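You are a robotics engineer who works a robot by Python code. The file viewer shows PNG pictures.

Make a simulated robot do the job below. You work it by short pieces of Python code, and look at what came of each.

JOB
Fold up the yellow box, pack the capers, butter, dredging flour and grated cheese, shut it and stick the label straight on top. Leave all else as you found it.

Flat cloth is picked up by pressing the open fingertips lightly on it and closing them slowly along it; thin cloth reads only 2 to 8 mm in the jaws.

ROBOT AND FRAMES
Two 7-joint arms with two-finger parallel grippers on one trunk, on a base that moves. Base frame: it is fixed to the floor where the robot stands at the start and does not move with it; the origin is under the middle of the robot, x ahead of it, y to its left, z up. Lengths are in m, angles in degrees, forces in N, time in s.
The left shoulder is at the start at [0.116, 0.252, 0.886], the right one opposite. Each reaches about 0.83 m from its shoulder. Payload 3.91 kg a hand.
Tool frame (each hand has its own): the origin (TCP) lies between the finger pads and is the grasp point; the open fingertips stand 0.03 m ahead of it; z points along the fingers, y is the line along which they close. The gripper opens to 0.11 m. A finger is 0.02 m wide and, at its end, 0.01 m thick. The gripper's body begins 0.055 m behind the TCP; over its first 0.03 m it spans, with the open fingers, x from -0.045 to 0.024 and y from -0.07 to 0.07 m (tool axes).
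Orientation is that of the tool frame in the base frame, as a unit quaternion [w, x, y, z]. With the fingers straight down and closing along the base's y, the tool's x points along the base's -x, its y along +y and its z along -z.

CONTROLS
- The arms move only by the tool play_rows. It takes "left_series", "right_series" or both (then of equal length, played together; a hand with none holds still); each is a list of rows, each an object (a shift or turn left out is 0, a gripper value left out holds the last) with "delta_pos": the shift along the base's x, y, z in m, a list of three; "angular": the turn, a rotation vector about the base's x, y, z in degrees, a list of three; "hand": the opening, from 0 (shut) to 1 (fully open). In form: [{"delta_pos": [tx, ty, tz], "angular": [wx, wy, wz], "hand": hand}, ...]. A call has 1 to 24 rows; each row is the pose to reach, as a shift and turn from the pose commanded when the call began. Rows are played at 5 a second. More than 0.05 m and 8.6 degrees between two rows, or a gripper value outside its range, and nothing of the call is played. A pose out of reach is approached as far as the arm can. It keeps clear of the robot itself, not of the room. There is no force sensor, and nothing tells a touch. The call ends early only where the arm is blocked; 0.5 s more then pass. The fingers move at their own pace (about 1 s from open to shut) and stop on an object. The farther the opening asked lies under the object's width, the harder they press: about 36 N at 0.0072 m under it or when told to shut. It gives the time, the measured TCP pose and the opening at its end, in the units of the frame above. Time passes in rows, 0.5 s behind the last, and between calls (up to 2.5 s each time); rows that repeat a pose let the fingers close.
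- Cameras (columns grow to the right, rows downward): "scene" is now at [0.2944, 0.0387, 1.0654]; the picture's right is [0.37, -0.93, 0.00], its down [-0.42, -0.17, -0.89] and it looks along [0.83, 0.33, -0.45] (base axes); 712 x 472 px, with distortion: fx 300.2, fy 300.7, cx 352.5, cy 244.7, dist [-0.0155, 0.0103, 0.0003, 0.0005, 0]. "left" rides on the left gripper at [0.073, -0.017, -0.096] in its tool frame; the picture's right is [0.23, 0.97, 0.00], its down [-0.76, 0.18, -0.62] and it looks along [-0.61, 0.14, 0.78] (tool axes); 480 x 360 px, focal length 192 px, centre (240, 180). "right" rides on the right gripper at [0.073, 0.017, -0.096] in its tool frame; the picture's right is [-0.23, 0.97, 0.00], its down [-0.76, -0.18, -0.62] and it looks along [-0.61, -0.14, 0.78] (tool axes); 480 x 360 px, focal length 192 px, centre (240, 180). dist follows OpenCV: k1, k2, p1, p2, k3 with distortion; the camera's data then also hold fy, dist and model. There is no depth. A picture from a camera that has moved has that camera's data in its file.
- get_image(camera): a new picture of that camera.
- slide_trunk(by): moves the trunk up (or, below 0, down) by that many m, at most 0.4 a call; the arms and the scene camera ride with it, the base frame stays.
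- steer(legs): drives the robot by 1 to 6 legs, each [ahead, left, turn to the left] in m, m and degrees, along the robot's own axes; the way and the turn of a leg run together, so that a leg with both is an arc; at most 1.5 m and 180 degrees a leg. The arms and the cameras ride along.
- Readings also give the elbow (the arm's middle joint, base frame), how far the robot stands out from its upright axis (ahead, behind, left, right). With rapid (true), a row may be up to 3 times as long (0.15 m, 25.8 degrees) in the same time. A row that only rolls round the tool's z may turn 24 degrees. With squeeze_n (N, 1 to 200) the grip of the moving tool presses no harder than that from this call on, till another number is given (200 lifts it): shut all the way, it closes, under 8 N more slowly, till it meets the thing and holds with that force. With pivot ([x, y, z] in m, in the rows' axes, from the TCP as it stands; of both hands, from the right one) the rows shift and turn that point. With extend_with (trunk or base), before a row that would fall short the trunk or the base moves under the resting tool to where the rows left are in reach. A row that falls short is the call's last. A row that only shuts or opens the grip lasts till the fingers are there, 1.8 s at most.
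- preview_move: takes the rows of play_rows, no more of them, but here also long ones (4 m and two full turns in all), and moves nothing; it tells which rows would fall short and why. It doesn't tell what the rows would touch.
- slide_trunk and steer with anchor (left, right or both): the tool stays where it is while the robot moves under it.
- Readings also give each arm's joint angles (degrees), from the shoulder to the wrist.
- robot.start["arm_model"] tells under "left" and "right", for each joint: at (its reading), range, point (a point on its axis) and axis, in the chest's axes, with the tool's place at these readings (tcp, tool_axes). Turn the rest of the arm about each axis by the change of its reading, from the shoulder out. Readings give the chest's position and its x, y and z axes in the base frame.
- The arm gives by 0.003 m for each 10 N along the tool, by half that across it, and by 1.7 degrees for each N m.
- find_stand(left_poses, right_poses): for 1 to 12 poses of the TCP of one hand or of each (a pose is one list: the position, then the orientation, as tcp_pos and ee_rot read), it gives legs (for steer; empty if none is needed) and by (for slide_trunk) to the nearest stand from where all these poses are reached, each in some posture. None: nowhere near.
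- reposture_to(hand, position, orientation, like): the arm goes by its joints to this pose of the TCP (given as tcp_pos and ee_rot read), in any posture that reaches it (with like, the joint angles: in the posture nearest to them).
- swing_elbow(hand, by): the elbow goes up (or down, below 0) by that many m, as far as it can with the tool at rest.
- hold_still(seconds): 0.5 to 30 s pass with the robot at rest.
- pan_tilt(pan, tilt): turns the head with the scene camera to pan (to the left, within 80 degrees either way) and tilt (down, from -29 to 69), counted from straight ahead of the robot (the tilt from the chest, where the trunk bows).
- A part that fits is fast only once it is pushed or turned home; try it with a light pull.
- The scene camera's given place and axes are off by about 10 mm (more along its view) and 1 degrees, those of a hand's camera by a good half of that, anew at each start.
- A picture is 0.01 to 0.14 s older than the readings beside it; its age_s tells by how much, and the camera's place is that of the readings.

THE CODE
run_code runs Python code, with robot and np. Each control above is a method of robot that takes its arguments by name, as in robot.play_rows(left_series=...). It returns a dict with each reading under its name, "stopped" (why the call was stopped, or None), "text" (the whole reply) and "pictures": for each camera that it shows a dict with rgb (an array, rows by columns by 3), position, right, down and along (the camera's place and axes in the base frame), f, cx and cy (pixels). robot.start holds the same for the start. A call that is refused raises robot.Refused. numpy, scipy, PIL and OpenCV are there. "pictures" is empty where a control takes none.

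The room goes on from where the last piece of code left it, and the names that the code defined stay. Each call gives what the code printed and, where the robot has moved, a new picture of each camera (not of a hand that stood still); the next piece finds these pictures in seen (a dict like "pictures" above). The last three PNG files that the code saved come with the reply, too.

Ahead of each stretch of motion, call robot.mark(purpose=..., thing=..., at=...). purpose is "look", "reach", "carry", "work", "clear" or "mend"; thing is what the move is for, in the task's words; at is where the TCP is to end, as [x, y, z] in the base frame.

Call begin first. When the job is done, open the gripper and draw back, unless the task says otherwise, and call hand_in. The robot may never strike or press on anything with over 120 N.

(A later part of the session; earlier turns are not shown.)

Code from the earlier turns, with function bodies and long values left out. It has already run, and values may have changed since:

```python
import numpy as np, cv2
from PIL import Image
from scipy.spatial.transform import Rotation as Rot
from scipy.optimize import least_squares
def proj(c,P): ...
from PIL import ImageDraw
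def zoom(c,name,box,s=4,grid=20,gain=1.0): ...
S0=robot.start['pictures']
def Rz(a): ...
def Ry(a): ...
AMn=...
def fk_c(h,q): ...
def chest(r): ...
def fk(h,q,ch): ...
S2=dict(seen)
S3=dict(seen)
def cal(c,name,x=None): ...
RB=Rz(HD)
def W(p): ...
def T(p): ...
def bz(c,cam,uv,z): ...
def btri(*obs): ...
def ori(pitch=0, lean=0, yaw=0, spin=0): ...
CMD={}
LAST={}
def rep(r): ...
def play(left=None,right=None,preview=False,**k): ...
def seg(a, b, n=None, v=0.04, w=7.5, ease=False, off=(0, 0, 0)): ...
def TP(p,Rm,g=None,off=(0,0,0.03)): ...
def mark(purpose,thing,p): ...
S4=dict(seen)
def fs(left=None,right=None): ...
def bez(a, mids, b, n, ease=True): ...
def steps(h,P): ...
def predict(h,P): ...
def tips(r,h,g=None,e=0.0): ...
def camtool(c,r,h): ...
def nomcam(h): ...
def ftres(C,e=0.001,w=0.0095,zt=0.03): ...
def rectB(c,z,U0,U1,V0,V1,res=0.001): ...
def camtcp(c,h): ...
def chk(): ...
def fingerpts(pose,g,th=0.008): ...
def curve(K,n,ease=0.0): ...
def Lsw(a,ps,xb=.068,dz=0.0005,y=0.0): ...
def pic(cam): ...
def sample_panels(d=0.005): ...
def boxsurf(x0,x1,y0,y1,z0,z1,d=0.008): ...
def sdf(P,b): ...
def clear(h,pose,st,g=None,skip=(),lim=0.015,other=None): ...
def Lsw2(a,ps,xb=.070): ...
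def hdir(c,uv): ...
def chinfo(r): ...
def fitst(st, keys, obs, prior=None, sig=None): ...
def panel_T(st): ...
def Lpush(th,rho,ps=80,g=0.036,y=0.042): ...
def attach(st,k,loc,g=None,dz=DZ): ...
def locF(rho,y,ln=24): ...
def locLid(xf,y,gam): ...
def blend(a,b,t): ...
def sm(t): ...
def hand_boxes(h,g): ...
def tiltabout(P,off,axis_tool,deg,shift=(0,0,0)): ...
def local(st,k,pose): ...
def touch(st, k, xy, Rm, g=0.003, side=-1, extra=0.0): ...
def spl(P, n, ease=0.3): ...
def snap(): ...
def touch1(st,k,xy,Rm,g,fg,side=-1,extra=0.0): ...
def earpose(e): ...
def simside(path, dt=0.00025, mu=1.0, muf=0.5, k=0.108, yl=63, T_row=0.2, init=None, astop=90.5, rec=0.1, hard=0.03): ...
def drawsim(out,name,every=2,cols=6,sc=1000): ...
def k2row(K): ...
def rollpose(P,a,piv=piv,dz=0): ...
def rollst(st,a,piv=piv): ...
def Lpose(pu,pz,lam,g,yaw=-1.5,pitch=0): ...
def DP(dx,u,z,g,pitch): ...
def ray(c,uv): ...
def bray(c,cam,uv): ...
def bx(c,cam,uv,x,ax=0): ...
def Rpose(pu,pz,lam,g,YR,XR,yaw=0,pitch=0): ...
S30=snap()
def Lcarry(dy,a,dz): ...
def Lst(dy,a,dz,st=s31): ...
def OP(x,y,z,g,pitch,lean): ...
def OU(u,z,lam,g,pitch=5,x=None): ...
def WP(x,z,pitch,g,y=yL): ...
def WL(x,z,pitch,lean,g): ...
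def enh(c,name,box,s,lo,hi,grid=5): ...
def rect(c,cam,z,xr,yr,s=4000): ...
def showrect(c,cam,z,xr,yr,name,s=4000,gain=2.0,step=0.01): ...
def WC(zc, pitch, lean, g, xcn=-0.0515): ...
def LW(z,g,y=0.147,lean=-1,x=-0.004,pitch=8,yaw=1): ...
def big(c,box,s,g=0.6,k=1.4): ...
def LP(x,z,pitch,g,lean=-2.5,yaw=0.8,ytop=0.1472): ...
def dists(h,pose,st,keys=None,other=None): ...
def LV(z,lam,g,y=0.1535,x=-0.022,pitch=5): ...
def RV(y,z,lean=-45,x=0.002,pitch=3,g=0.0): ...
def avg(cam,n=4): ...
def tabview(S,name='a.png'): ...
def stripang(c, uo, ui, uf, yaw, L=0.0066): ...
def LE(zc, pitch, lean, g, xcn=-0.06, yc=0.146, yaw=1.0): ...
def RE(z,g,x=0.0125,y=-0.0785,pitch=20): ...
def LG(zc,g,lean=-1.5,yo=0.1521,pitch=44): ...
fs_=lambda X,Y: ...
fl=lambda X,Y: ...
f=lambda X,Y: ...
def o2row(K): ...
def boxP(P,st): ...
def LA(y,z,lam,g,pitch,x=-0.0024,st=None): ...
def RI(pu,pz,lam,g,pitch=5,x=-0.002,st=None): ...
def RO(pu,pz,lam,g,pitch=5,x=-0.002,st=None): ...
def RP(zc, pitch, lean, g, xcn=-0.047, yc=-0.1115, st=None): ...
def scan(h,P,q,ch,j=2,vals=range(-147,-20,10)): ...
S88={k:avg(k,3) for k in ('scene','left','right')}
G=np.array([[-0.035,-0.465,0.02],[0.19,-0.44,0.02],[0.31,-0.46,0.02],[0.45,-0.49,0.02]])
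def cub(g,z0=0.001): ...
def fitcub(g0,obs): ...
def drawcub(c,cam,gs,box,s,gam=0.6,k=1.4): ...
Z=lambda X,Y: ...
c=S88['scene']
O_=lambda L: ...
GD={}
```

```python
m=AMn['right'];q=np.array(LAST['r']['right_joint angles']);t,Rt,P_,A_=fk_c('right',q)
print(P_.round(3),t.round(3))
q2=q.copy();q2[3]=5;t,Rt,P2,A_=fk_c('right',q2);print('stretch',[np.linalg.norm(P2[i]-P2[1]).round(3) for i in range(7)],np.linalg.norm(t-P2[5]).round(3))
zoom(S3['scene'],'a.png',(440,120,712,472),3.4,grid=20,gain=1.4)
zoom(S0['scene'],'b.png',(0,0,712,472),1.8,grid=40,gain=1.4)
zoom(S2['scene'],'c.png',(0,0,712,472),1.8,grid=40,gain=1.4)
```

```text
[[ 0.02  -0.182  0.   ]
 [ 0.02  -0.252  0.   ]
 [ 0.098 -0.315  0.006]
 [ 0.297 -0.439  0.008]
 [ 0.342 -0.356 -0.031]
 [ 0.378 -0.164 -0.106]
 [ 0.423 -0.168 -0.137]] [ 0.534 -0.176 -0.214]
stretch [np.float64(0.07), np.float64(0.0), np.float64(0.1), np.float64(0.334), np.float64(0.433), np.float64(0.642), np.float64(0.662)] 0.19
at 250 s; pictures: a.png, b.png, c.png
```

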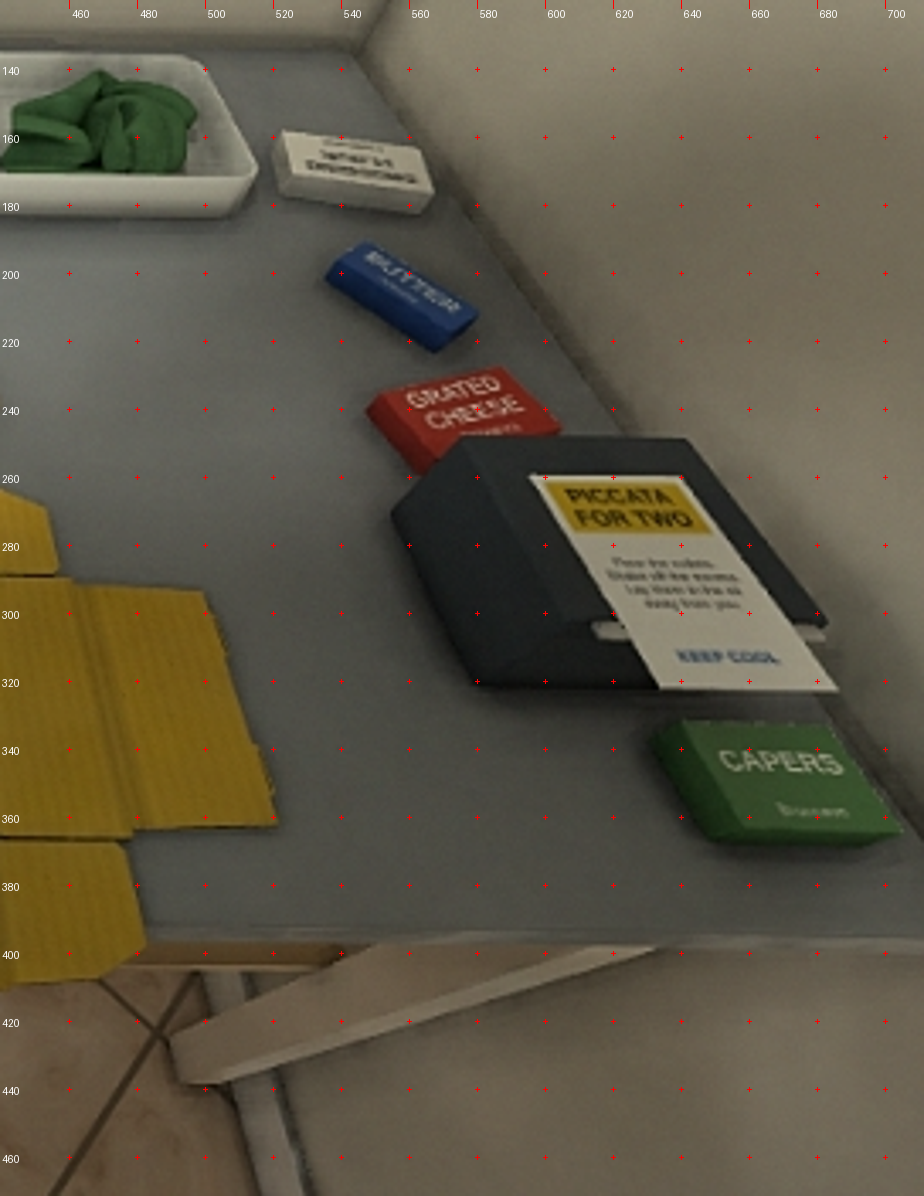

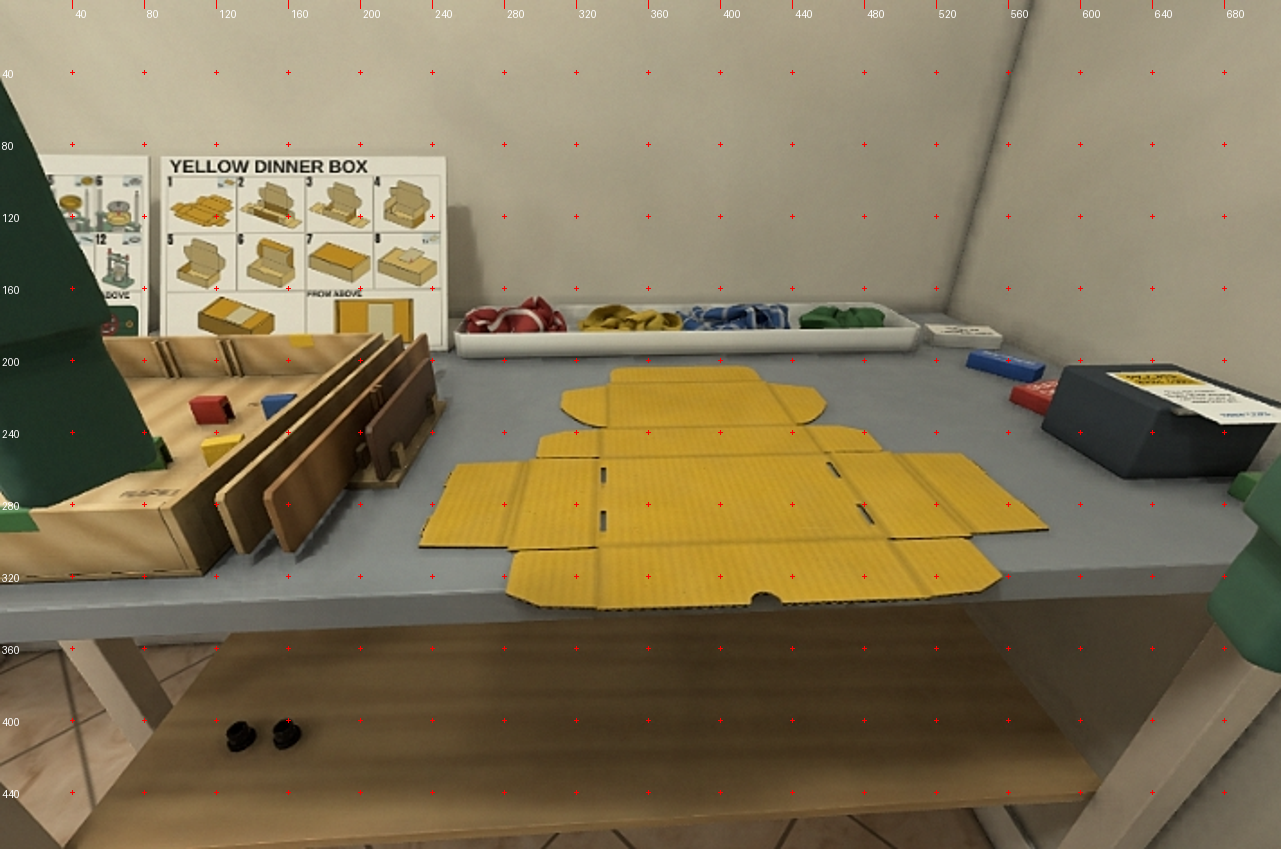

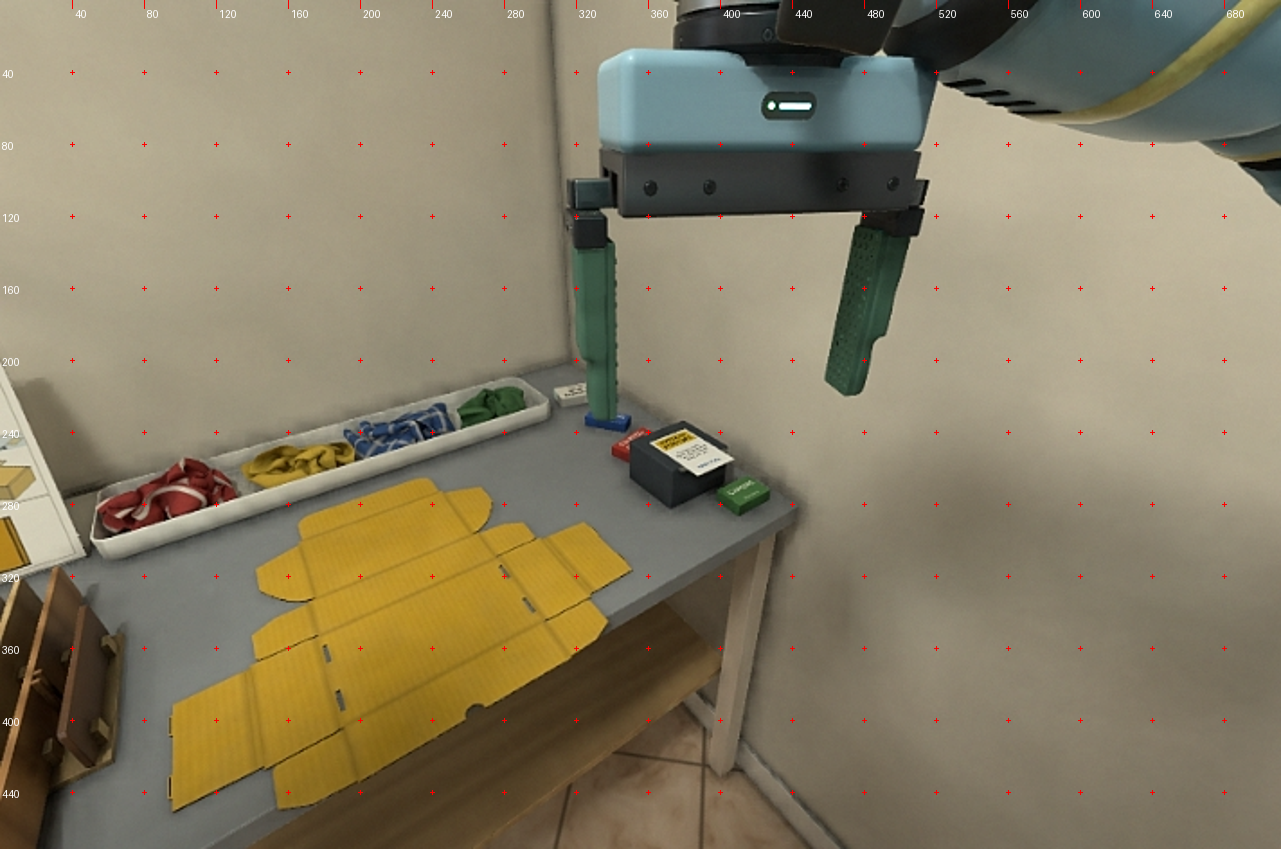

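```python
c3,c0,c2,c4=S3['scene'],S0['scene'],S2['scene'],S4['scene']
print('table right edge',[bz(c3,'scene',uv,0.001).round(3) for uv in [(544,135),(590,200),(620,243),(690,333),(710,358)]])
print('table corner',bz(c4,'scene',(677,383),0.001).round(3),bz(c2,'scene',(444,280),0.001).round(3))
print('wall foot (skirting top/bottom)',[bz(c3,'scene',uv,-0.80).round(3) for uv in [(508,420),(517,470)]],[bz(c2,'scene',uv,-0.80).round(3) for uv in [(410,427),(455,470)]])
C,d=bray(c3,'scene',(546,134));C2,d2=bray(c2,'scene',(316,201));print('room corner',btri((c3,'scene',(546,134)),(c2,'scene',(316,201)),(c0,'scene',(526,174))))
print('shelf right front',btri((c0,'scene',(609,442)),(c2,'scene',(400,372))), 'leg foot',bz(c3,'scene',(494,438),-0.80).round(3),bz(c2,'scene',(401,432),-0.80).round(3))
print('tray',[bz(c3,'scene',uv,z).round(3) for uv,z in [((515,168),0.03),((498,137),0.03),((509,171),0.03),((505,183),0.001)]])
Z3=lambda X,Y:(510+X/5-.5,150+Y/5-.5);ZR=lambda X,Y:(50+X/6-.5,40+Y/6-.5);r3=S3['right']
for n,a,b in [('lab FL',(428,548),(484,532)),('lab FR',(655,550),(328,565)),('lab NL',(620,864),(310,238)),('lab NR',(885,868),(135,291)),('disp top FL',(328,490),(567,568)),('disp top FR',(662,494),(330,622)),('disp bot FL',(224,606),(621,507)),('disp bot NL',(345,858),(497,275)),('bar L',(523,778),(387,312))]:
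    print(n,btri((c3,'scene',Z3(*a)),(r3,'right',ZR(*b))))
for i in (0,2,3,4,10,12,96):
    S=globals()[f'S{i}'];print(i,T(S['scene']['position']).round(3))
print(chinfo(LAST['r']))
```

```text
table right edge [array([ 0.608, -0.544,  0.001]), array([ 0.324, -0.546,  0.001]), array([ 0.191, -0.545,  0.001]), array([-0.006, -0.555,  0.001]), array([-0.047, -0.557,  0.001])]
table corner [-0.105 -0.554  0.001] [-0.102 -0.549  0.001]
wall foot (skirting top/bottom) [array([-0.016, -0.576, -0.8  ]), array([-0.167, -0.561, -0.8  ])] [array([-0.085, -0.549, -0.8  ]), array([-0.3  , -0.573, -0.8  ])]
room corner (array([ 0.6154, -0.5535, -0.0027]), array([0.0025, 0.0035, 0.0025]))
shelf right front (array([-0.0418, -0.4867, -0.4271]), array([0., 0.])) leg foot [-0.074 -0.507 -0.8  ] [-0.077 -0.503 -0.8  ]
tray [array([ 0.403, -0.379,  0.03 ]), array([ 0.543, -0.376,  0.03 ]), array([ 0.391, -0.36 ,  0.03 ]), array([ 0.38 , -0.358,  0.001])]
lab FL (array([ 0.0936, -0.3997,  0.0714]), array([0., 0.]))
lab FR (array([ 0.0932, -0.4751,  0.0736]), array([0.0007, 0.0007]))
lab NL (array([-0.0237, -0.3979,  0.0734]), array([0.0004, 0.0004]))
lab NR (array([-0.0205, -0.4794,  0.0692]), array([0.0004, 0.0004]))
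disp top FL (array([ 0.1133, -0.3692,  0.0781]), array([0.0006, 0.0006]))
disp top FR (array([ 0.1185, -0.4925,  0.0733]), array([0.0009, 0.0009]))
disp bot FL (array([ 0.1173, -0.3761, -0.0003]), array([0.0006, 0.0006]))
disp bot NL (array([ 0.0104, -0.3766,  0.0009]), array([0.0012, 0.0012]))
bar L (array([ 0.0053, -0.3868,  0.071 ]), array([0.0006, 0.0006]))
0 [-0.418  0.099  0.267]
2 [-0.514  0.075  0.528]
3 [-0.24   0.015  0.495]
4 [-0.277  0.014  0.567]
10 [-0.283  0.102  0.568]
12 [-0.282  0.102  0.568]
96 [-0.284  0.102  0.569]
(array([-0.4224,  0.0972,  0.4121]), 18.83, -0.02, 25.2)
at 250 s; pictures: none, as the robot has not moved
```

```python
print({k:v for k,v in robot.start.items() if k in ('stands out','chest position','trunk travel left (down, up)','left_tcp_pos','right_tcp_pos','left_elbow','right_elbow')})
def GP(name,pitch,g,turn=0,z=0.010,dx=0.0,lean=0):
    x,y,yaw=GD[name][:3];Rm=ori(pitch,lean,yaw+turn,0)
    return TP(np.array([x,y,z])+Rz(yaw+turn)@[dx,0,0],Rm,g)
gp={'capers':GP('capers',25,0.09,dx=0.003),'butter':GP('butter',35,0.1,dx=0.003),'flour':GP('flour',40,0.11,dx=0.003),'cheese':GP('cheese',8,0.1)}
pl=TP([0.04,0.05,0.014],ori(35,0,0,0),0.1)
for k,v in gp.items(): print(k,fs(right=[v]))
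print('all',fs(right=list(gp.values())+[pl]))
print('far',fs(right=[gp[k] for k in ('butter','flour','cheese')]+[pl]))
ch=chest(LAST['r']);qR=np.array(LAST['r']['right_joint angles'])
scan('right',gp['capers'],np.array([60,70,-70,110,-90,50,-150.]),ch,vals=range(-147,40,15))
```

```text
{'left_tcp_pos': [0.3573, 0.242, 1.0413], 'left_elbow': [0.1798, 0.4722, 1.1311], 'right_tcp_pos': [0.4518, -0.1145, 0.9932], 'right_elbow': [0.3855, -0.3795, 1.0375], 'trunk travel left (down, up)': [-0.15, 0.364], 'stands out': [0.5, 0.324, 0.55, 0.451], 'chest position': [0.1023, -0.0005, 0.8993]}
capers legs: [] by: 0.0
butter legs: [[0.15, 0.0, 0.0]] by: -0.1
flour legs: [[0.225, -0.075, 0.0]] by: -0.1
cheese legs: [[0.075, -0.075, 0.0]] by: -0.1
all legs: [[0.225, -0.15, 0.0]] by: 0.0
far legs: [[0.225, -0.15, 0.0]] by: 0.0
[ 133.   95. -147.   97. -104.   33. -167.] [-0.39 -0.49  0.38]
[ 116.   94. -132.   97. -103.   31. -166.] [-0.38 -0.49  0.39]
[ 100.   93. -117.   97. -102.   30. -165.] [-0.38 -0.49  0.39]
[  84.   93. -102.   97. -102.   29. -165.] [-0.38 -0.49  0.39]
[  68.   93.  -87.   97. -101.   28. -165.] [-0.37 -0.49  0.4 ]
[  53.   93.  -72.   97. -101.   27. -164.] [-0.37 -0.49  0.4 ]
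[  37.   93.  -57.   97. -101.   26. -164.] [-0.37 -0.49  0.4 ]
[  20.   94.  -42.   97. -100.   25. -163.] [-0.36 -0.49  0.41]
[   2.   97.  -27.   97.  -99.   22. -162.] [-0.35 -0.49  0.42]
[ -23.   77.   18.   97. -108.   42. -171.] [-0.41 -0.48  0.34]
[  10.   36.   33.   97. -135.   83. -198.] [-0.4  -0.36  0.15]
at 250 s; pictures: scene
```

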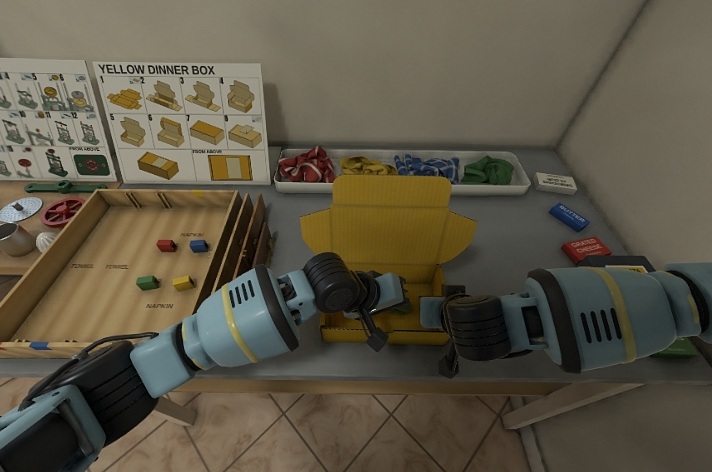

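```python
L=[(n,k) for n in ('S0','S2','S3','S4') for k in ('left','right') if k in globals()[n]]
im=Image.new('RGB',(480*4,360*2))
for i,(n,k) in enumerate(L):
    x=big(globals()[n][k],(0,0,480,360),1,0.6,1.2);ImageDraw.Draw(x).text((3,3),n+k,fill=(255,0,0));im.paste(x,(480*(i%4),360*(i//4)))
im.save('a.png')
print(robot.start['text'][:1500] if 'text' in robot.start else robot.start.keys())
```

```text
t: 0.0
left_tcp_pos: [0.3573, 0.242, 1.0413]
left_ee_rot: [-0.001, -0.001, 1.0, 0.001]
left_finger_gap: 0.1099
left_joint angles: [31.1, 134.4, 58.6, 108.8, -33.0, 104.6, -124.7]
left_elbow: [0.1798, 0.4722, 1.1311]
right_tcp_pos: [0.4518, -0.1145, 0.9932]
right_ee_rot: [0.0, 0.001, 1.0, 0.001]
right_finger_gap: 0.1101
right_joint angles: [159.6, 27.1, -71.6, 97.0, -58.8, 115.2, -98.7]
right_elbow: [0.3855, -0.3795, 1.0375]
trunk travel left (down, up): [-0.15, 0.364]
robot x, y, heading: [0.0013, 0.0011, 0.1]
stands out: [0.5, 0.324, 0.55, 0.451]
chest position: [0.1023, -0.0005, 0.8993]
chest axes: [[0.7435, 0.0, -0.6687], [0.0, 1.0, 0.0], [0.6687, 0.0, 0.7435]]
head pan, tilt: [21.6, 26.8]
at 250 s; pictures: a.png
```

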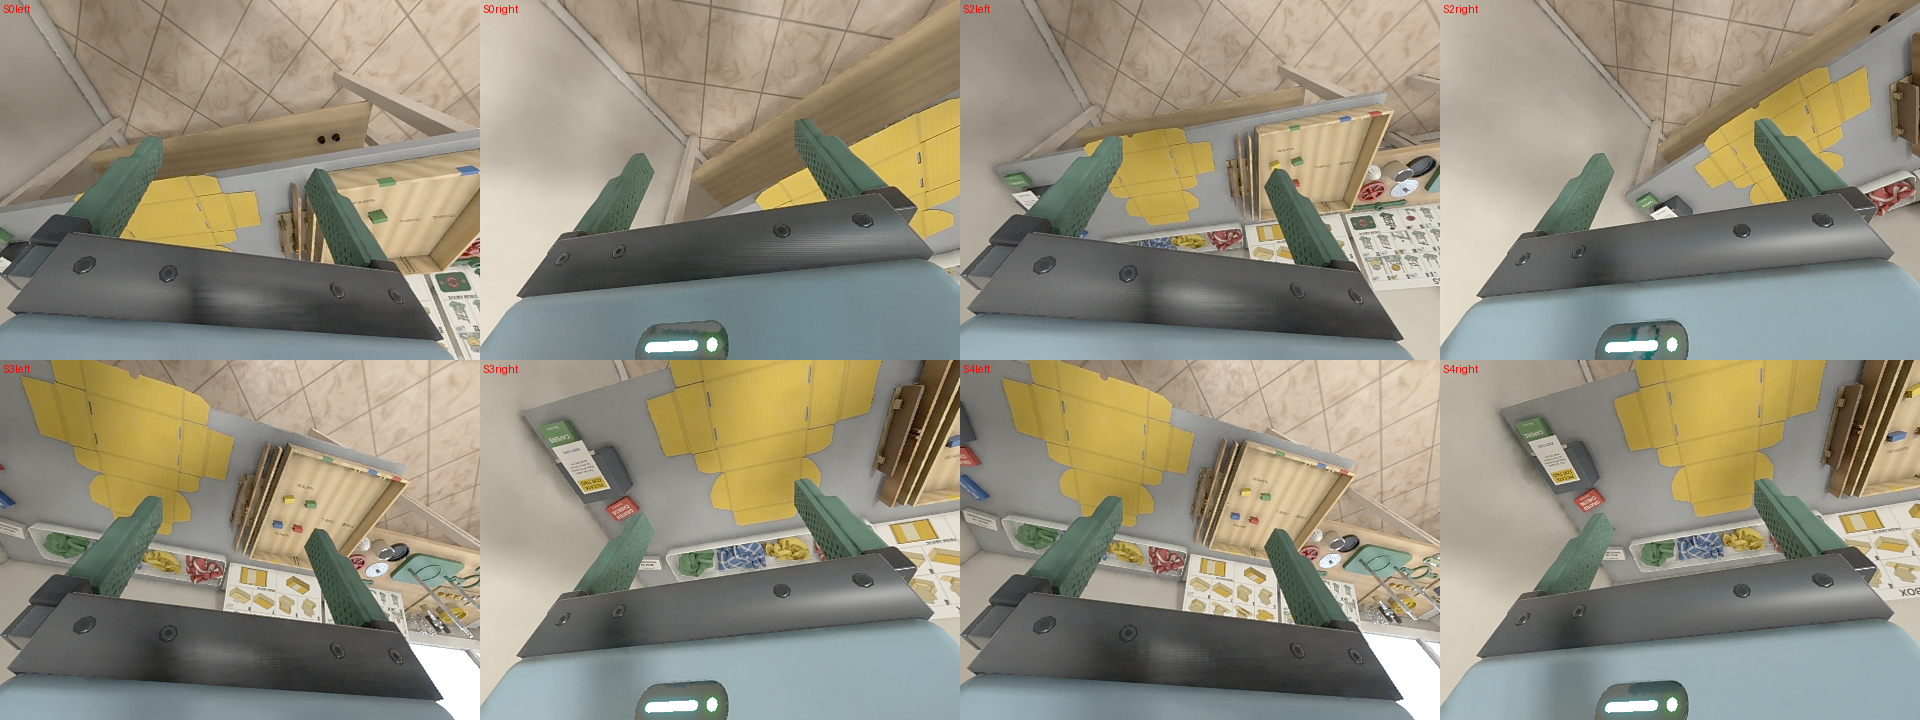

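```python
Rc=(CMD['right'][0],CMD['right'][1],0.016)
v3=RP(0.098,36,0,0.040,xcn=-0.052,yc=-0.1115)
mark('clear','yellow box: right side wall',v3[0])
r=play(right=seg(Rc,v3,4),squeeze_n=200)
S97={k:avg(k,4) for k in ('scene','left','right')}
big(S97['left'],(60,0,300,240),4.5,0.55,1.5).save('b.png')
big(S97['right'],(140,80,300,240),6,0.55,1.5).save('c.png')
```

```text
t 250.8 stopped None
  left tcp [0.0143 0.0189 0.0344] tip [ 0.0197 -0.0007  0.0124] err mm [3.6 0.7 3.3] deg [ 0.4 -0.6  0.7] gap 0.0024 
     q [61.6, 13.6, -68.2, 89.4, 53.7, -53.0, 63.6] elbow [-0.18  0.41  0.17]
  right tcp [ 0.0123 -0.0661  0.0662] tip [ 0.0298 -0.0665  0.0419] err mm [ 1.  -2.1 -0.2] deg [-0.3  0.2  0.1] gap 0.0399 
     q [96.7, 41.8, -112.9, 122.7, -153.4, 74.3, -77.8] elbow [-0.13 -0.35  0.34]
at 251 s; pictures: scene, right, b.png, c.png
```

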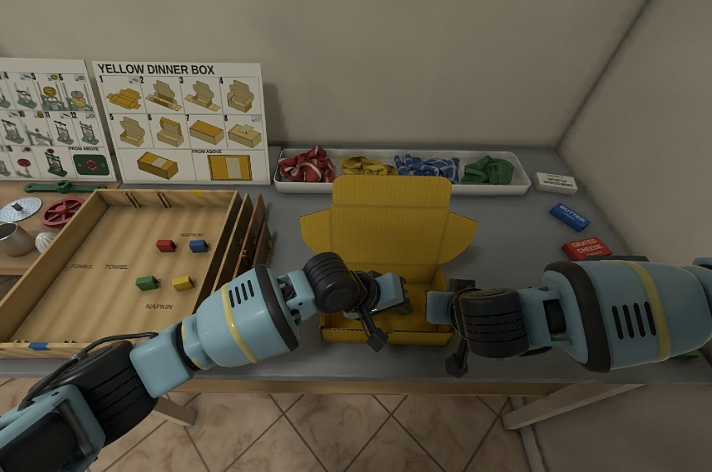

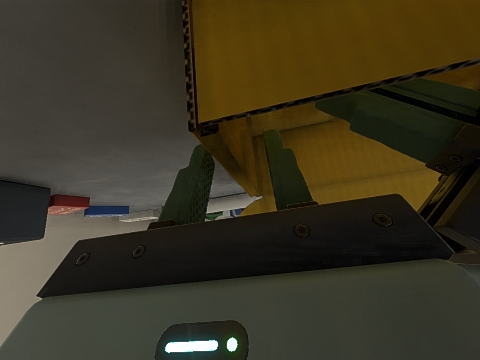

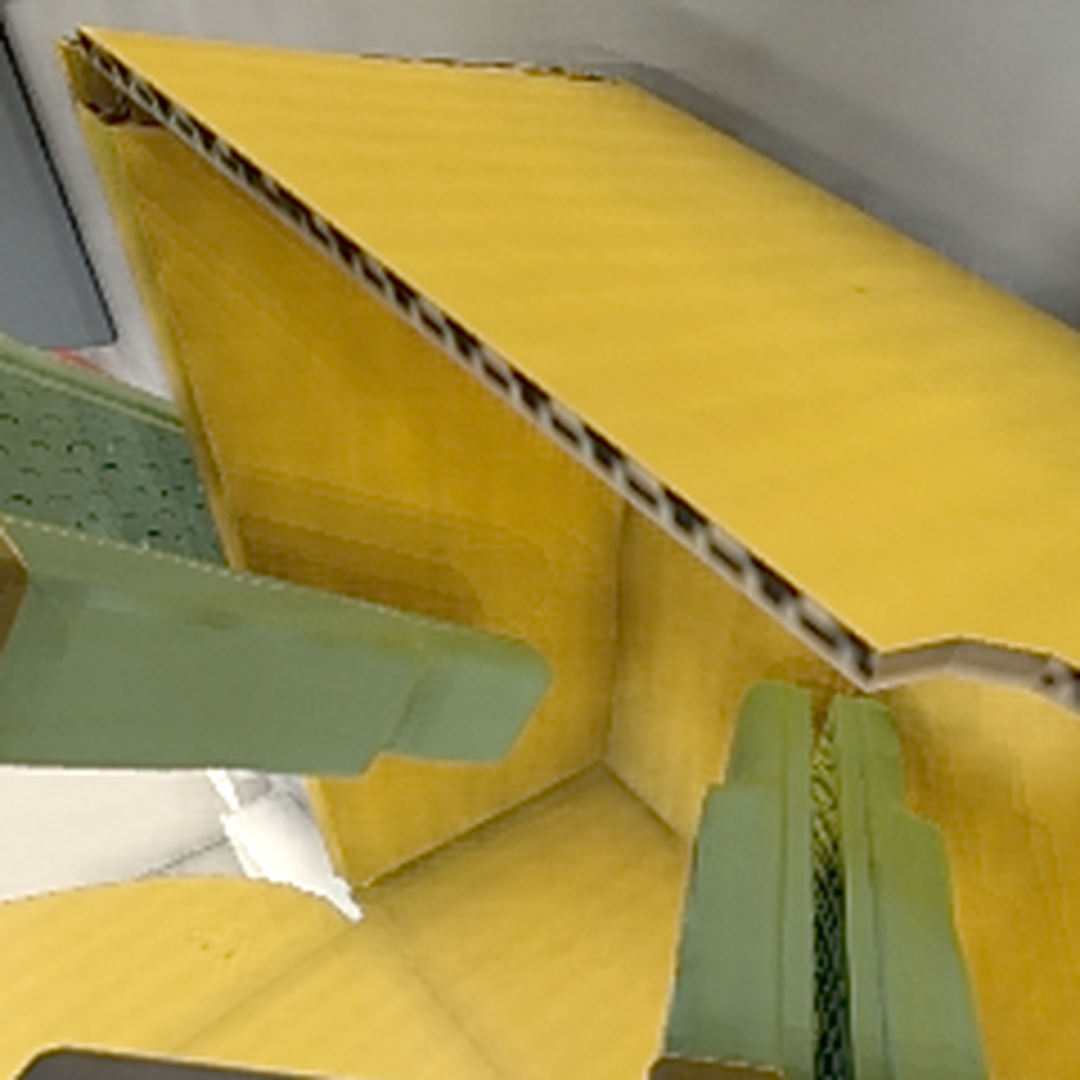

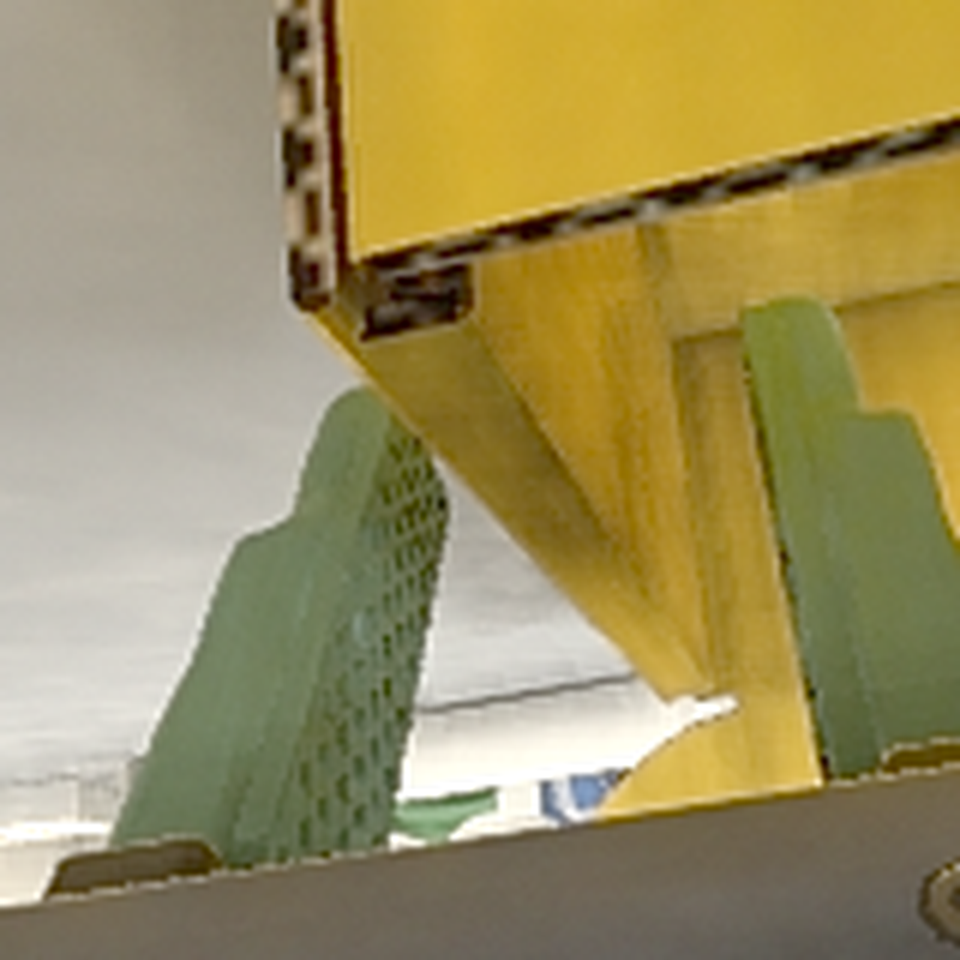

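```python
def solve_sw(h,P,ch,q,psi):
    # psi: 0 elbow out, 90 up, -90 down
    pc=ch[1].T@(W(P[0])-ch[0]);Rc=ch[1].T@RB@P[1];up=ch[1].T@[0,0,1.];sg=1 if h=='right' else -1
    def sw(Pj):
        a=Pj[5]-Pj[1];a/=np.linalg.norm(a);o=np.cross(a,up)*sg;o/=np.linalg.norm(o);u=np.cross(o,a)*sg;e=Pj[3]-Pj[1];return np.degrees(np.arctan2(e@u,e@o))
    def res(x):
        t,Rt,Pj,_=fk_c(h,x);return np.r_[pc-t,0.3*Rot.from_matrix(Rc@Rt.T).as_rotvec(),0.002*((sw(Pj)-psi+180)%360-180)]
    so=least_squares(res,q,x_scale=30,max_nfev=60);return so.x,np.linalg.norm(so.fun)
def sols(h,P,ch,psis=(-75,-60,-45,-30,-15,0,20,40,60),fams=('B',),show=True):
    rg=AMn[h]['rg'];out=[]
    for psi in psis:
        best={}
        for q0_ in ([40,45,-40,100,40,-60,40],[90,45,-100,100,40,-60,60],[10,40,20,100,40,-60,0]):
            q,e=solve_sw(h,P,ch,np.array(q0_,float),psi)
            if e>1e-3: continue
            for f in (0,1):
                for g in (0,1):
                    x=q.copy()
                    if g: x[0]+=180;x[1]=-x[1];x[2]+=180
                    if f: x[4]+=180;x[5]=-x[5];x[6]+=180
                    x=(x+180)%360-180;fm='B' if x[5]<0 else 'A'
                    x2,e2=solve_sw(h,P,ch,x,psi);mg=np.minimum(x2-rg[:,0],rg[:,1]-x2).min()
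                    if e2<1e-3 and fm in fams and mg>0 and (fm not in best or mg>best[fm][1]): best[fm]=(x2,mg)
            if best: break
        for fm,(x,mg) in best.items():
            Pj=T(fk(h,x,ch)[2]);out.append((psi,fm,x,mg,Pj))
            if show: print(psi,fm,x.round(),'mg',round(mg),'elbow',Pj[3].round(2),'wrist',Pj[5].round(2))
    return out
ch=chest(LAST['r'])
print('capers');_=sols('right',gp['capers'],ch,fams='AB')
print('place');_=sols('right',TP([0.0,0.05,0.014],ori(25,0,0,0),0.1),ch,fams='AB')
```

```text
capers
-75 B [ 22.  22.  44.  97.  30. -94. -33.] mg 21 elbow [-0.35 -0.3   0.11] wrist [-0.13 -0.49  0.21]
-75 A [  22.   22.   44.   97. -150.   94.  147.] mg 14 elbow [-0.35 -0.3   0.11] wrist [-0.13 -0.49  0.21]
-60 B [ 14.  31.  37.  97.  39. -88. -24.] mg 27 elbow [-0.39 -0.34  0.13] wrist [-0.13 -0.49  0.21]
-60 A [  14.   31.   37.   97. -141.   88.  156.] mg 16 elbow [-0.39 -0.34  0.13] wrist [-0.13 -0.49  0.21]
-45 B [  7.  40.  31.  97.  48. -80. -15.] mg 35 elbow [-0.41 -0.38  0.16] wrist [-0.13 -0.49  0.21]
-45 A [   7.   40.   31.   97. -132.   80.  165.] mg 7 elbow [-0.41 -0.38  0.16] wrist [-0.13 -0.49  0.21]
-30 B [ -0.  49.  26.  97.  55. -70.  -8.] mg 45 elbow [-0.43 -0.42  0.2 ] wrist [-0.13 -0.49  0.21]
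-15 B [ -8.  59.  21.  97.  62. -60.  -1.] mg 47 elbow [-0.43 -0.45  0.25] wrist [-0.13 -0.49  0.21]
0 B [-16.  69.  18.  97.  68. -50.   5.] mg 47 elbow [-0.42 -0.47  0.3 ] wrist [-0.13 -0.49  0.21]
20 B [-40.  83.  28.  97.  75. -35.  12.] mg 26 elbow [-0.39 -0.49  0.37] wrist [-0.13 -0.49  0.21]
20 A [ -40.   83.   28.   97. -105.   35. -168.] mg 4 elbow [-0.39 -0.49  0.37] wrist [-0.13 -0.49  0.21]
40 B [ -1.  98. -25.  97.  82. -20.  19.] mg 47 elbow [-0.35 -0.48  0.43] wrist [-0.13 -0.49  0.21]
40 A [  -1.   98.  -25.   97.  -98.   20. -161.] mg 11 elbow [-0.35 -0.48  0.43] wrist [-0.13 -0.49  0.21]
60 B [-22. 112. -19.  97.  90.  -4.  23.] mg 35 elbow [-0.29 -0.46  0.47] wrist [-0.13 -0.49  0.21]
60 A [ -22.  112.  -19.   97.  -90.    4. -157.] mg 15 elbow [-0.29 -0.46  0.47] wrist [-0.13 -0.49  0.21]
place
-75 B [  34.    5.  -41.  111.   -4. -101.   42.] mg 14 elbow [-0.29 -0.16  0.09] wrist [-0.09  0.05  0.21]
-60 B [  43.   13.  -51.  111.    7. -101.   55.] mg 14 elbow [-0.24 -0.2   0.11] wrist [-0.09  0.05  0.21]
-45 B [ 53.  19. -64. 111.  17. -98.  68.] mg 17 elbow [-0.2  -0.23  0.15] wrist [-0.09  0.05  0.21]
-45 A [  53.   19.  -63.  111. -163.   98. -112.] mg 1 elbow [-0.2  -0.23  0.15] wrist [-0.09  0.05  0.21]
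-30 B [ 65.  23. -77. 111.  26. -94.  80.] mg 21 elbow [-0.16 -0.25  0.19] wrist [-0.09  0.05  0.21]
-30 A [  65.   23.  -77.  111. -154.   94. -100.] mg 10 elbow [-0.16 -0.25  0.19] wrist [-0.09  0.05  0.21]
-15 B [ 78.  24. -91. 111.  34. -87.  91.] mg 28 elbow [-0.12 -0.26  0.24] wrist [-0.09  0.05  0.21]
-15 A [  78.   24.  -91.  111. -146.   87.  -89.] mg 18 elbow [-0.12 -0.26  0.24] wrist [-0.09  0.05  0.21]
0 B [  91.   23. -106.  111.   40.  -80.  101.] mg 33 elbow [-0.09 -0.25  0.3 ] wrist [-0.09  0.05  0.21]
0 A [  91.   23. -106.  111. -140.   80.  -79.] mg 24 elbow [-0.09 -0.25  0.3 ] wrist [-0.09  0.05  0.21]
20 B [ 106.   16. -123.  111.   47.  -68.  114.] mg 24 elbow [-0.07 -0.21  0.37] wrist [-0.09  0.05  0.21]
20 A [ 106.   16. -123.  111. -133.   68.  -66.] mg 24 elbow [-0.07 -0.21  0.37] wrist [-0.09  0.05  0.21]
40 B [ 119.    6. -138.  111.   52.  -55.  127.] mg 9 elbow [-0.06 -0.16  0.44] wrist [-0.09  0.05  0.21]
40 A [ 119.    6. -138.  111. -128.   55.  -53.] mg 9 elbow [-0.06 -0.16  0.44] wrist [-0.09  0.05  0.21]
at 251 s; pictures: none, as the robot has not moved
```

```python
def chest_at(bx,by,hd,dz):
    # chest for a base at (bx,by) in my frame, heading hd (deg, my frame), trunk dz from now
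    fw=np.interp(dz,[-0.311,-0.073,0],[0.101,0.045,0.0232]);pit=np.interp(dz,[-0.311,-0.073,0],[41.97,26.85,18.85])
    p=W(np.array([bx,by,0.412+dz])+Rz(hd)@[fw,0.003,0]);return p,RB@Rz(hd)@Ry(pit)
c_=chest_at(-0.4455,0.0935,1.7,0);print(c_[0]-ch[0],np.abs(c_[1]-ch[1]).max())
def LB(p,pitch=90,g=0.03,yaw=0,cam=1):
    # fingers ahead, closing vertically; cam=1: camera to the left
    for sp in (90,-90):
        Rm=ori(pitch,0,yaw,sp)
        if Rm[1,0]*cam>0: return TP(p,Rm,g)
print('label grasp');_=sols('right',LB([0.0,-0.438,0.073]),ch,fams='AB',psis=(-75,-45,-15,20))
print('label place');_=sols('right',LB([-0.02,0.047,0.10],75),ch,fams='AB',psis=(-75,-45,-15,20))
c1=chest_at(-0.34,0.05,1.7,-0.12)
for k in ('butter','flour','cheese'):
    print(k);_=sols('right',gp[k],c1,fams='AB',psis=(-45,0,40))
print('place');_=sols('right',TP([0.05,0.07,0.014],ori(38,0,0,0),0.1),c1,fams='AB',psis=(-45,-15,0,20,40))
```

```text
[-0.0012 -0.001   0.0002] 0.0019083202614852413
label grasp
-75 B [ 10.   5.  50.  97.  96. -47.   6.] mg 28 elbow [-0.43 -0.21  0.08] wrist [-0.22 -0.44  0.07]
-45 B [ -5.  22.  33.  97. 127. -26.  -8.] mg 37 elbow [-0.49 -0.29  0.12] wrist [-0.22 -0.44  0.07]
-45 A [ -5.  22.  33.  97. -53.  26. 172.] mg 0 elbow [-0.49 -0.29  0.12] wrist [-0.22 -0.44  0.07]
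-15 A [-15.  41.  17.  97.  25.  19. 110.] mg 47 elbow [-0.5  -0.38  0.19] wrist [-0.22 -0.44  0.07]
-15 B [ -15.   41.   17.   97. -155.  -19.  -70.] mg 9 elbow [-0.5  -0.38  0.19] wrist [-0.22 -0.44  0.07]
20 A [-20.  66.  -4.  97.  77.  41.  76.] mg 46 elbow [-0.45 -0.46  0.28] wrist [-0.22 -0.44  0.07]
20 B [ -20.   66.   -4.   97. -103.  -41. -104.] mg 46 elbow [-0.45 -0.46  0.28] wrist [-0.22 -0.44  0.07]
label place
-75 B [ 22.  17. -59. 123. -55. -73. 153.] mg 19 elbow [-0.36 -0.22  0.08] wrist [-0.23  0.05  0.16]
-75 A [ 22.  17. -59. 123. 125.  73. -27.] mg 21 elbow [-0.36 -0.22  0.08] wrist [-0.23  0.05  0.16]
-45 B [ 47.  25. -84. 123. -44. -94. 171.] mg 1 elbow [-0.24 -0.26  0.13] wrist [-0.23  0.05  0.16]
-45 A [ 47.  25. -84. 123. 136.  94.  -9.] mg 21 elbow [-0.24 -0.26  0.13] wrist [-0.23  0.05  0.16]
-15 B [  75.   21. -111.  123.  -27. -110. -167.] mg 5 elbow [-0.13 -0.24  0.22] wrist [-0.23  0.05  0.16]
-15 A [  75.   21. -111.  123.  153.  110.   13.] mg 5 elbow [-0.13 -0.24  0.22] wrist [-0.23  0.05  0.16]
butter
-45 B [ 69.  41. -21.  86.  15. -98.  63.] mg 17 elbow [-0.07 -0.4   0.1 ] wrist [ 0.22 -0.34  0.19]
0 B [104.  59. -83.  86.  47. -81.  90.] mg 34 elbow [-0.06 -0.46  0.23] wrist [ 0.22 -0.34  0.19]
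0 A [ 104.   59.  -83.   86. -133.   81.  -90.] mg 31 elbow [-0.06 -0.46  0.23] wrist [ 0.22 -0.34  0.19]
40 B [ 144.   48. -147.   86.   71.  -57.  106.] mg 0 elbow [-0.03 -0.42  0.36] wrist [ 0.22 -0.34  0.19]
40 A [ 144.   48. -147.   86. -109.   57.  -74.] mg 0 elbow [-0.03 -0.42  0.36] wrist [ 0.22 -0.34  0.19]
flour
-45 B [ 86.  39. -28.  50.  40. -59.   7.] mg 48 elbow [-0.02 -0.39  0.15] wrist [ 0.29 -0.44  0.18]
0 B [106.  49. -84.  50.  73. -43.  20.] mg 48 elbow [-0.02 -0.42  0.23] wrist [ 0.29 -0.44  0.18]
0 A [ 106.   49.  -84.   50. -107.   43. -160.] mg 12 elbow [-0.02 -0.42  0.23] wrist [ 0.29 -0.44  0.18]
40 B [ 128.   43. -136.   50.  109.  -26.   20.] mg 11 elbow [ 0.  -0.4  0.3] wrist [ 0.29 -0.44  0.18]
40 A [ 128.   43. -136.   50.  -71.   26. -160.] mg 11 elbow [ 0.  -0.4  0.3] wrist [ 0.29 -0.44  0.18]
cheese
-45 B [  56.   51.   -1.   93.   54. -109.   -9.] mg 6 elbow [-0.13 -0.45  0.1 ] wrist [ 0.15 -0.45  0.23]
-45 A [  56.   51.   -1.   93. -126.  109.  171.] mg 1 elbow [-0.13 -0.45  0.1 ] wrist [ 0.15 -0.45  0.23]
0 B [ 99.  77. -74.  93.  85. -78.   2.] mg 37 elbow [-0.15 -0.51  0.25] wrist [ 0.15 -0.45  0.23]
40 B [-13. 120.  12.  93. 114. -48.  -3.] mg 27 elbow [-0.11 -0.48  0.39] wrist [ 0.15 -0.45  0.23]
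place
-15 B [  99.    8.  -95.  129.   34. -115.  112.] mg 0 elbow [ 0.05 -0.21  0.16] wrist [-0.09  0.07  0.19]
-15 A [  99.    8.  -95.  129. -146.  115.  -68.] mg 0 elbow [ 0.05 -0.21  0.16] wrist [-0.09  0.07  0.19]
0 B [ 112.    6. -104.  129.   43. -106.  123.] mg 9 elbow [ 0.07 -0.19  0.23] wrist [-0.09  0.07  0.19]
0 A [ 112.    6. -104.  129. -137.  106.  -57.] mg 9 elbow [ 0.07 -0.19  0.23] wrist [-0.09  0.07  0.19]
20 B [ 128.    0. -115.  129.   53.  -92.  136.] mg 15 elbow [ 0.07 -0.16  0.32] wrist [-0.09  0.07  0.19]
20 A [ 128.    0. -115.  129. -127.   92.  -44.] mg 15 elbow [ 0.07 -0.16  0.32] wrist [-0.09  0.07  0.19]
40 B [ 143.   -8. -123.  129.   59.  -77.  146.] mg 15 elbow [ 0.04 -0.12  0.4 ] wrist [-0.09  0.07  0.19]
40 A [ 143.   -8. -123.  129. -121.   77.  -34.] mg 15 elbow [ 0.04 -0.12  0.4 ] wrist [-0.09  0.07  0.19]
at 251 s; pictures: none, as the robot has not moved
```

```python
mark('look','room for the base in front of the table',CMD['right'][0])
r=robot.pan_tilt(pan=-10,tilt=69)
rep(r)
c=r['pictures']['scene'] if 'scene' in r['pictures'] else pic('scene')
S98={'scene':c}
print(T(c['position']).round(3),(RB.T@c['along']).round(3))
zoom(c,'a.png',(0,0,712,472),2,grid=40,gain=1.5)
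```

```text
t 252.0 stopped None
  left tcp [0.0144 0.0188 0.0343] tip [ 0.0198 -0.0008  0.0123] err mm [3.7 0.6 3.2] deg [ 0.4 -0.6  0.7] gap 0.0024 
     q [61.6, 13.6, -68.2, 89.3, 53.7, -53.0, 63.5] elbow [-0.18  0.41  0.17]
  right tcp [ 0.0118 -0.0661  0.0662] tip [ 0.0294 -0.0666  0.0419] err mm [ 0.5 -2.2 -0.2] deg [-0.3  0.1  0.1] gap 0.0399 
     q [96.7, 41.8, -112.9, 122.8, -153.4, 74.3, -77.7] elbow [-0.13 -0.35  0.34]
[-0.308  0.091  0.544] [ 0.36  -0.052 -0.932]
at 252 s; pictures: scene, a.png
```

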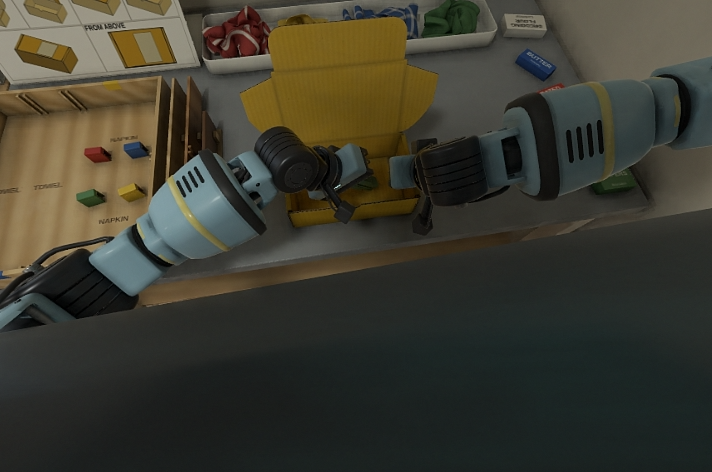

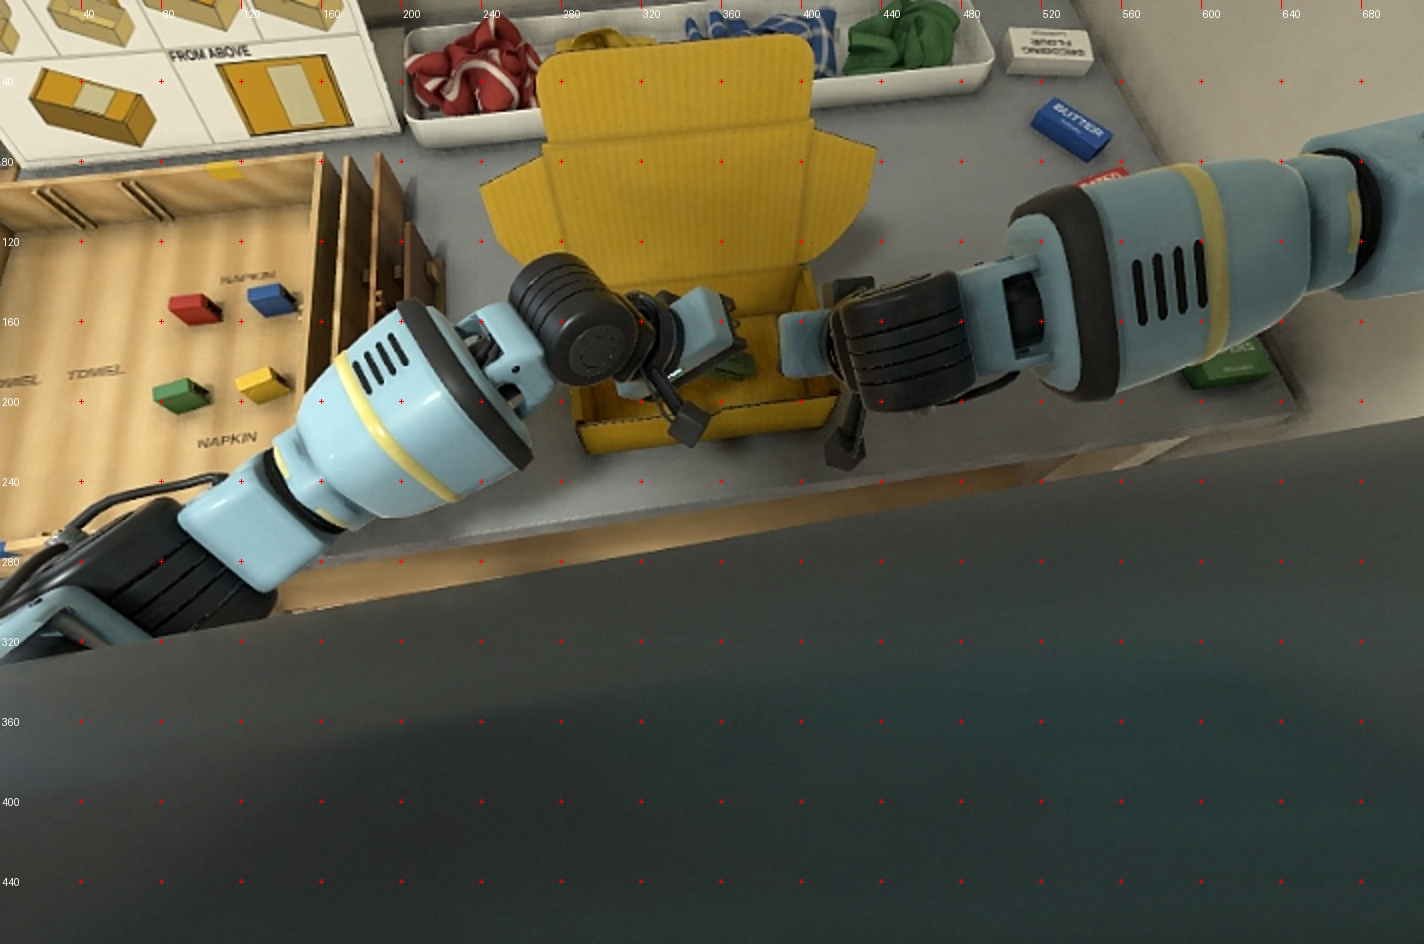

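```python
for x in (0.35,0.42,0.5,0.58,0.66,0.75,0.9):
    print(x,fs(right=[TP([x,-0.15,0.15],ori(0,0,0,0),0.1)]),'|',fs(right=[TP([x,-0.15,0.15],ori(0,0,0,0),0.1)],left=[TP([x,0.35,0.15],ori(0,0,0,0),0.1)]))
```

```text
0.35 legs: [[0.225, 0.0, 0.0]] by: -0.1 | legs: [[0.225, 0.0, 0.0]] by: -0.1
0.42 legs: [[0.225, 0.0, 0.0], [0.0, 0.0, 15.0]] by: -0.1 | legs: [[0.3, 0.075, 0.0]] by: 0.0
0.5 legs: [[0.225, -0.075, 0.0], [0.0, 0.0, 30.0]] by: 0.0 | legs: None by: None
0.58 legs: None by: None | legs: None by: None
0.66 legs: None by: None | legs: None by: None
0.75 legs: None by: None | legs: None by: None
0.9 legs: None by: None | legs: None by: None
at 252 s; pictures: scene
```

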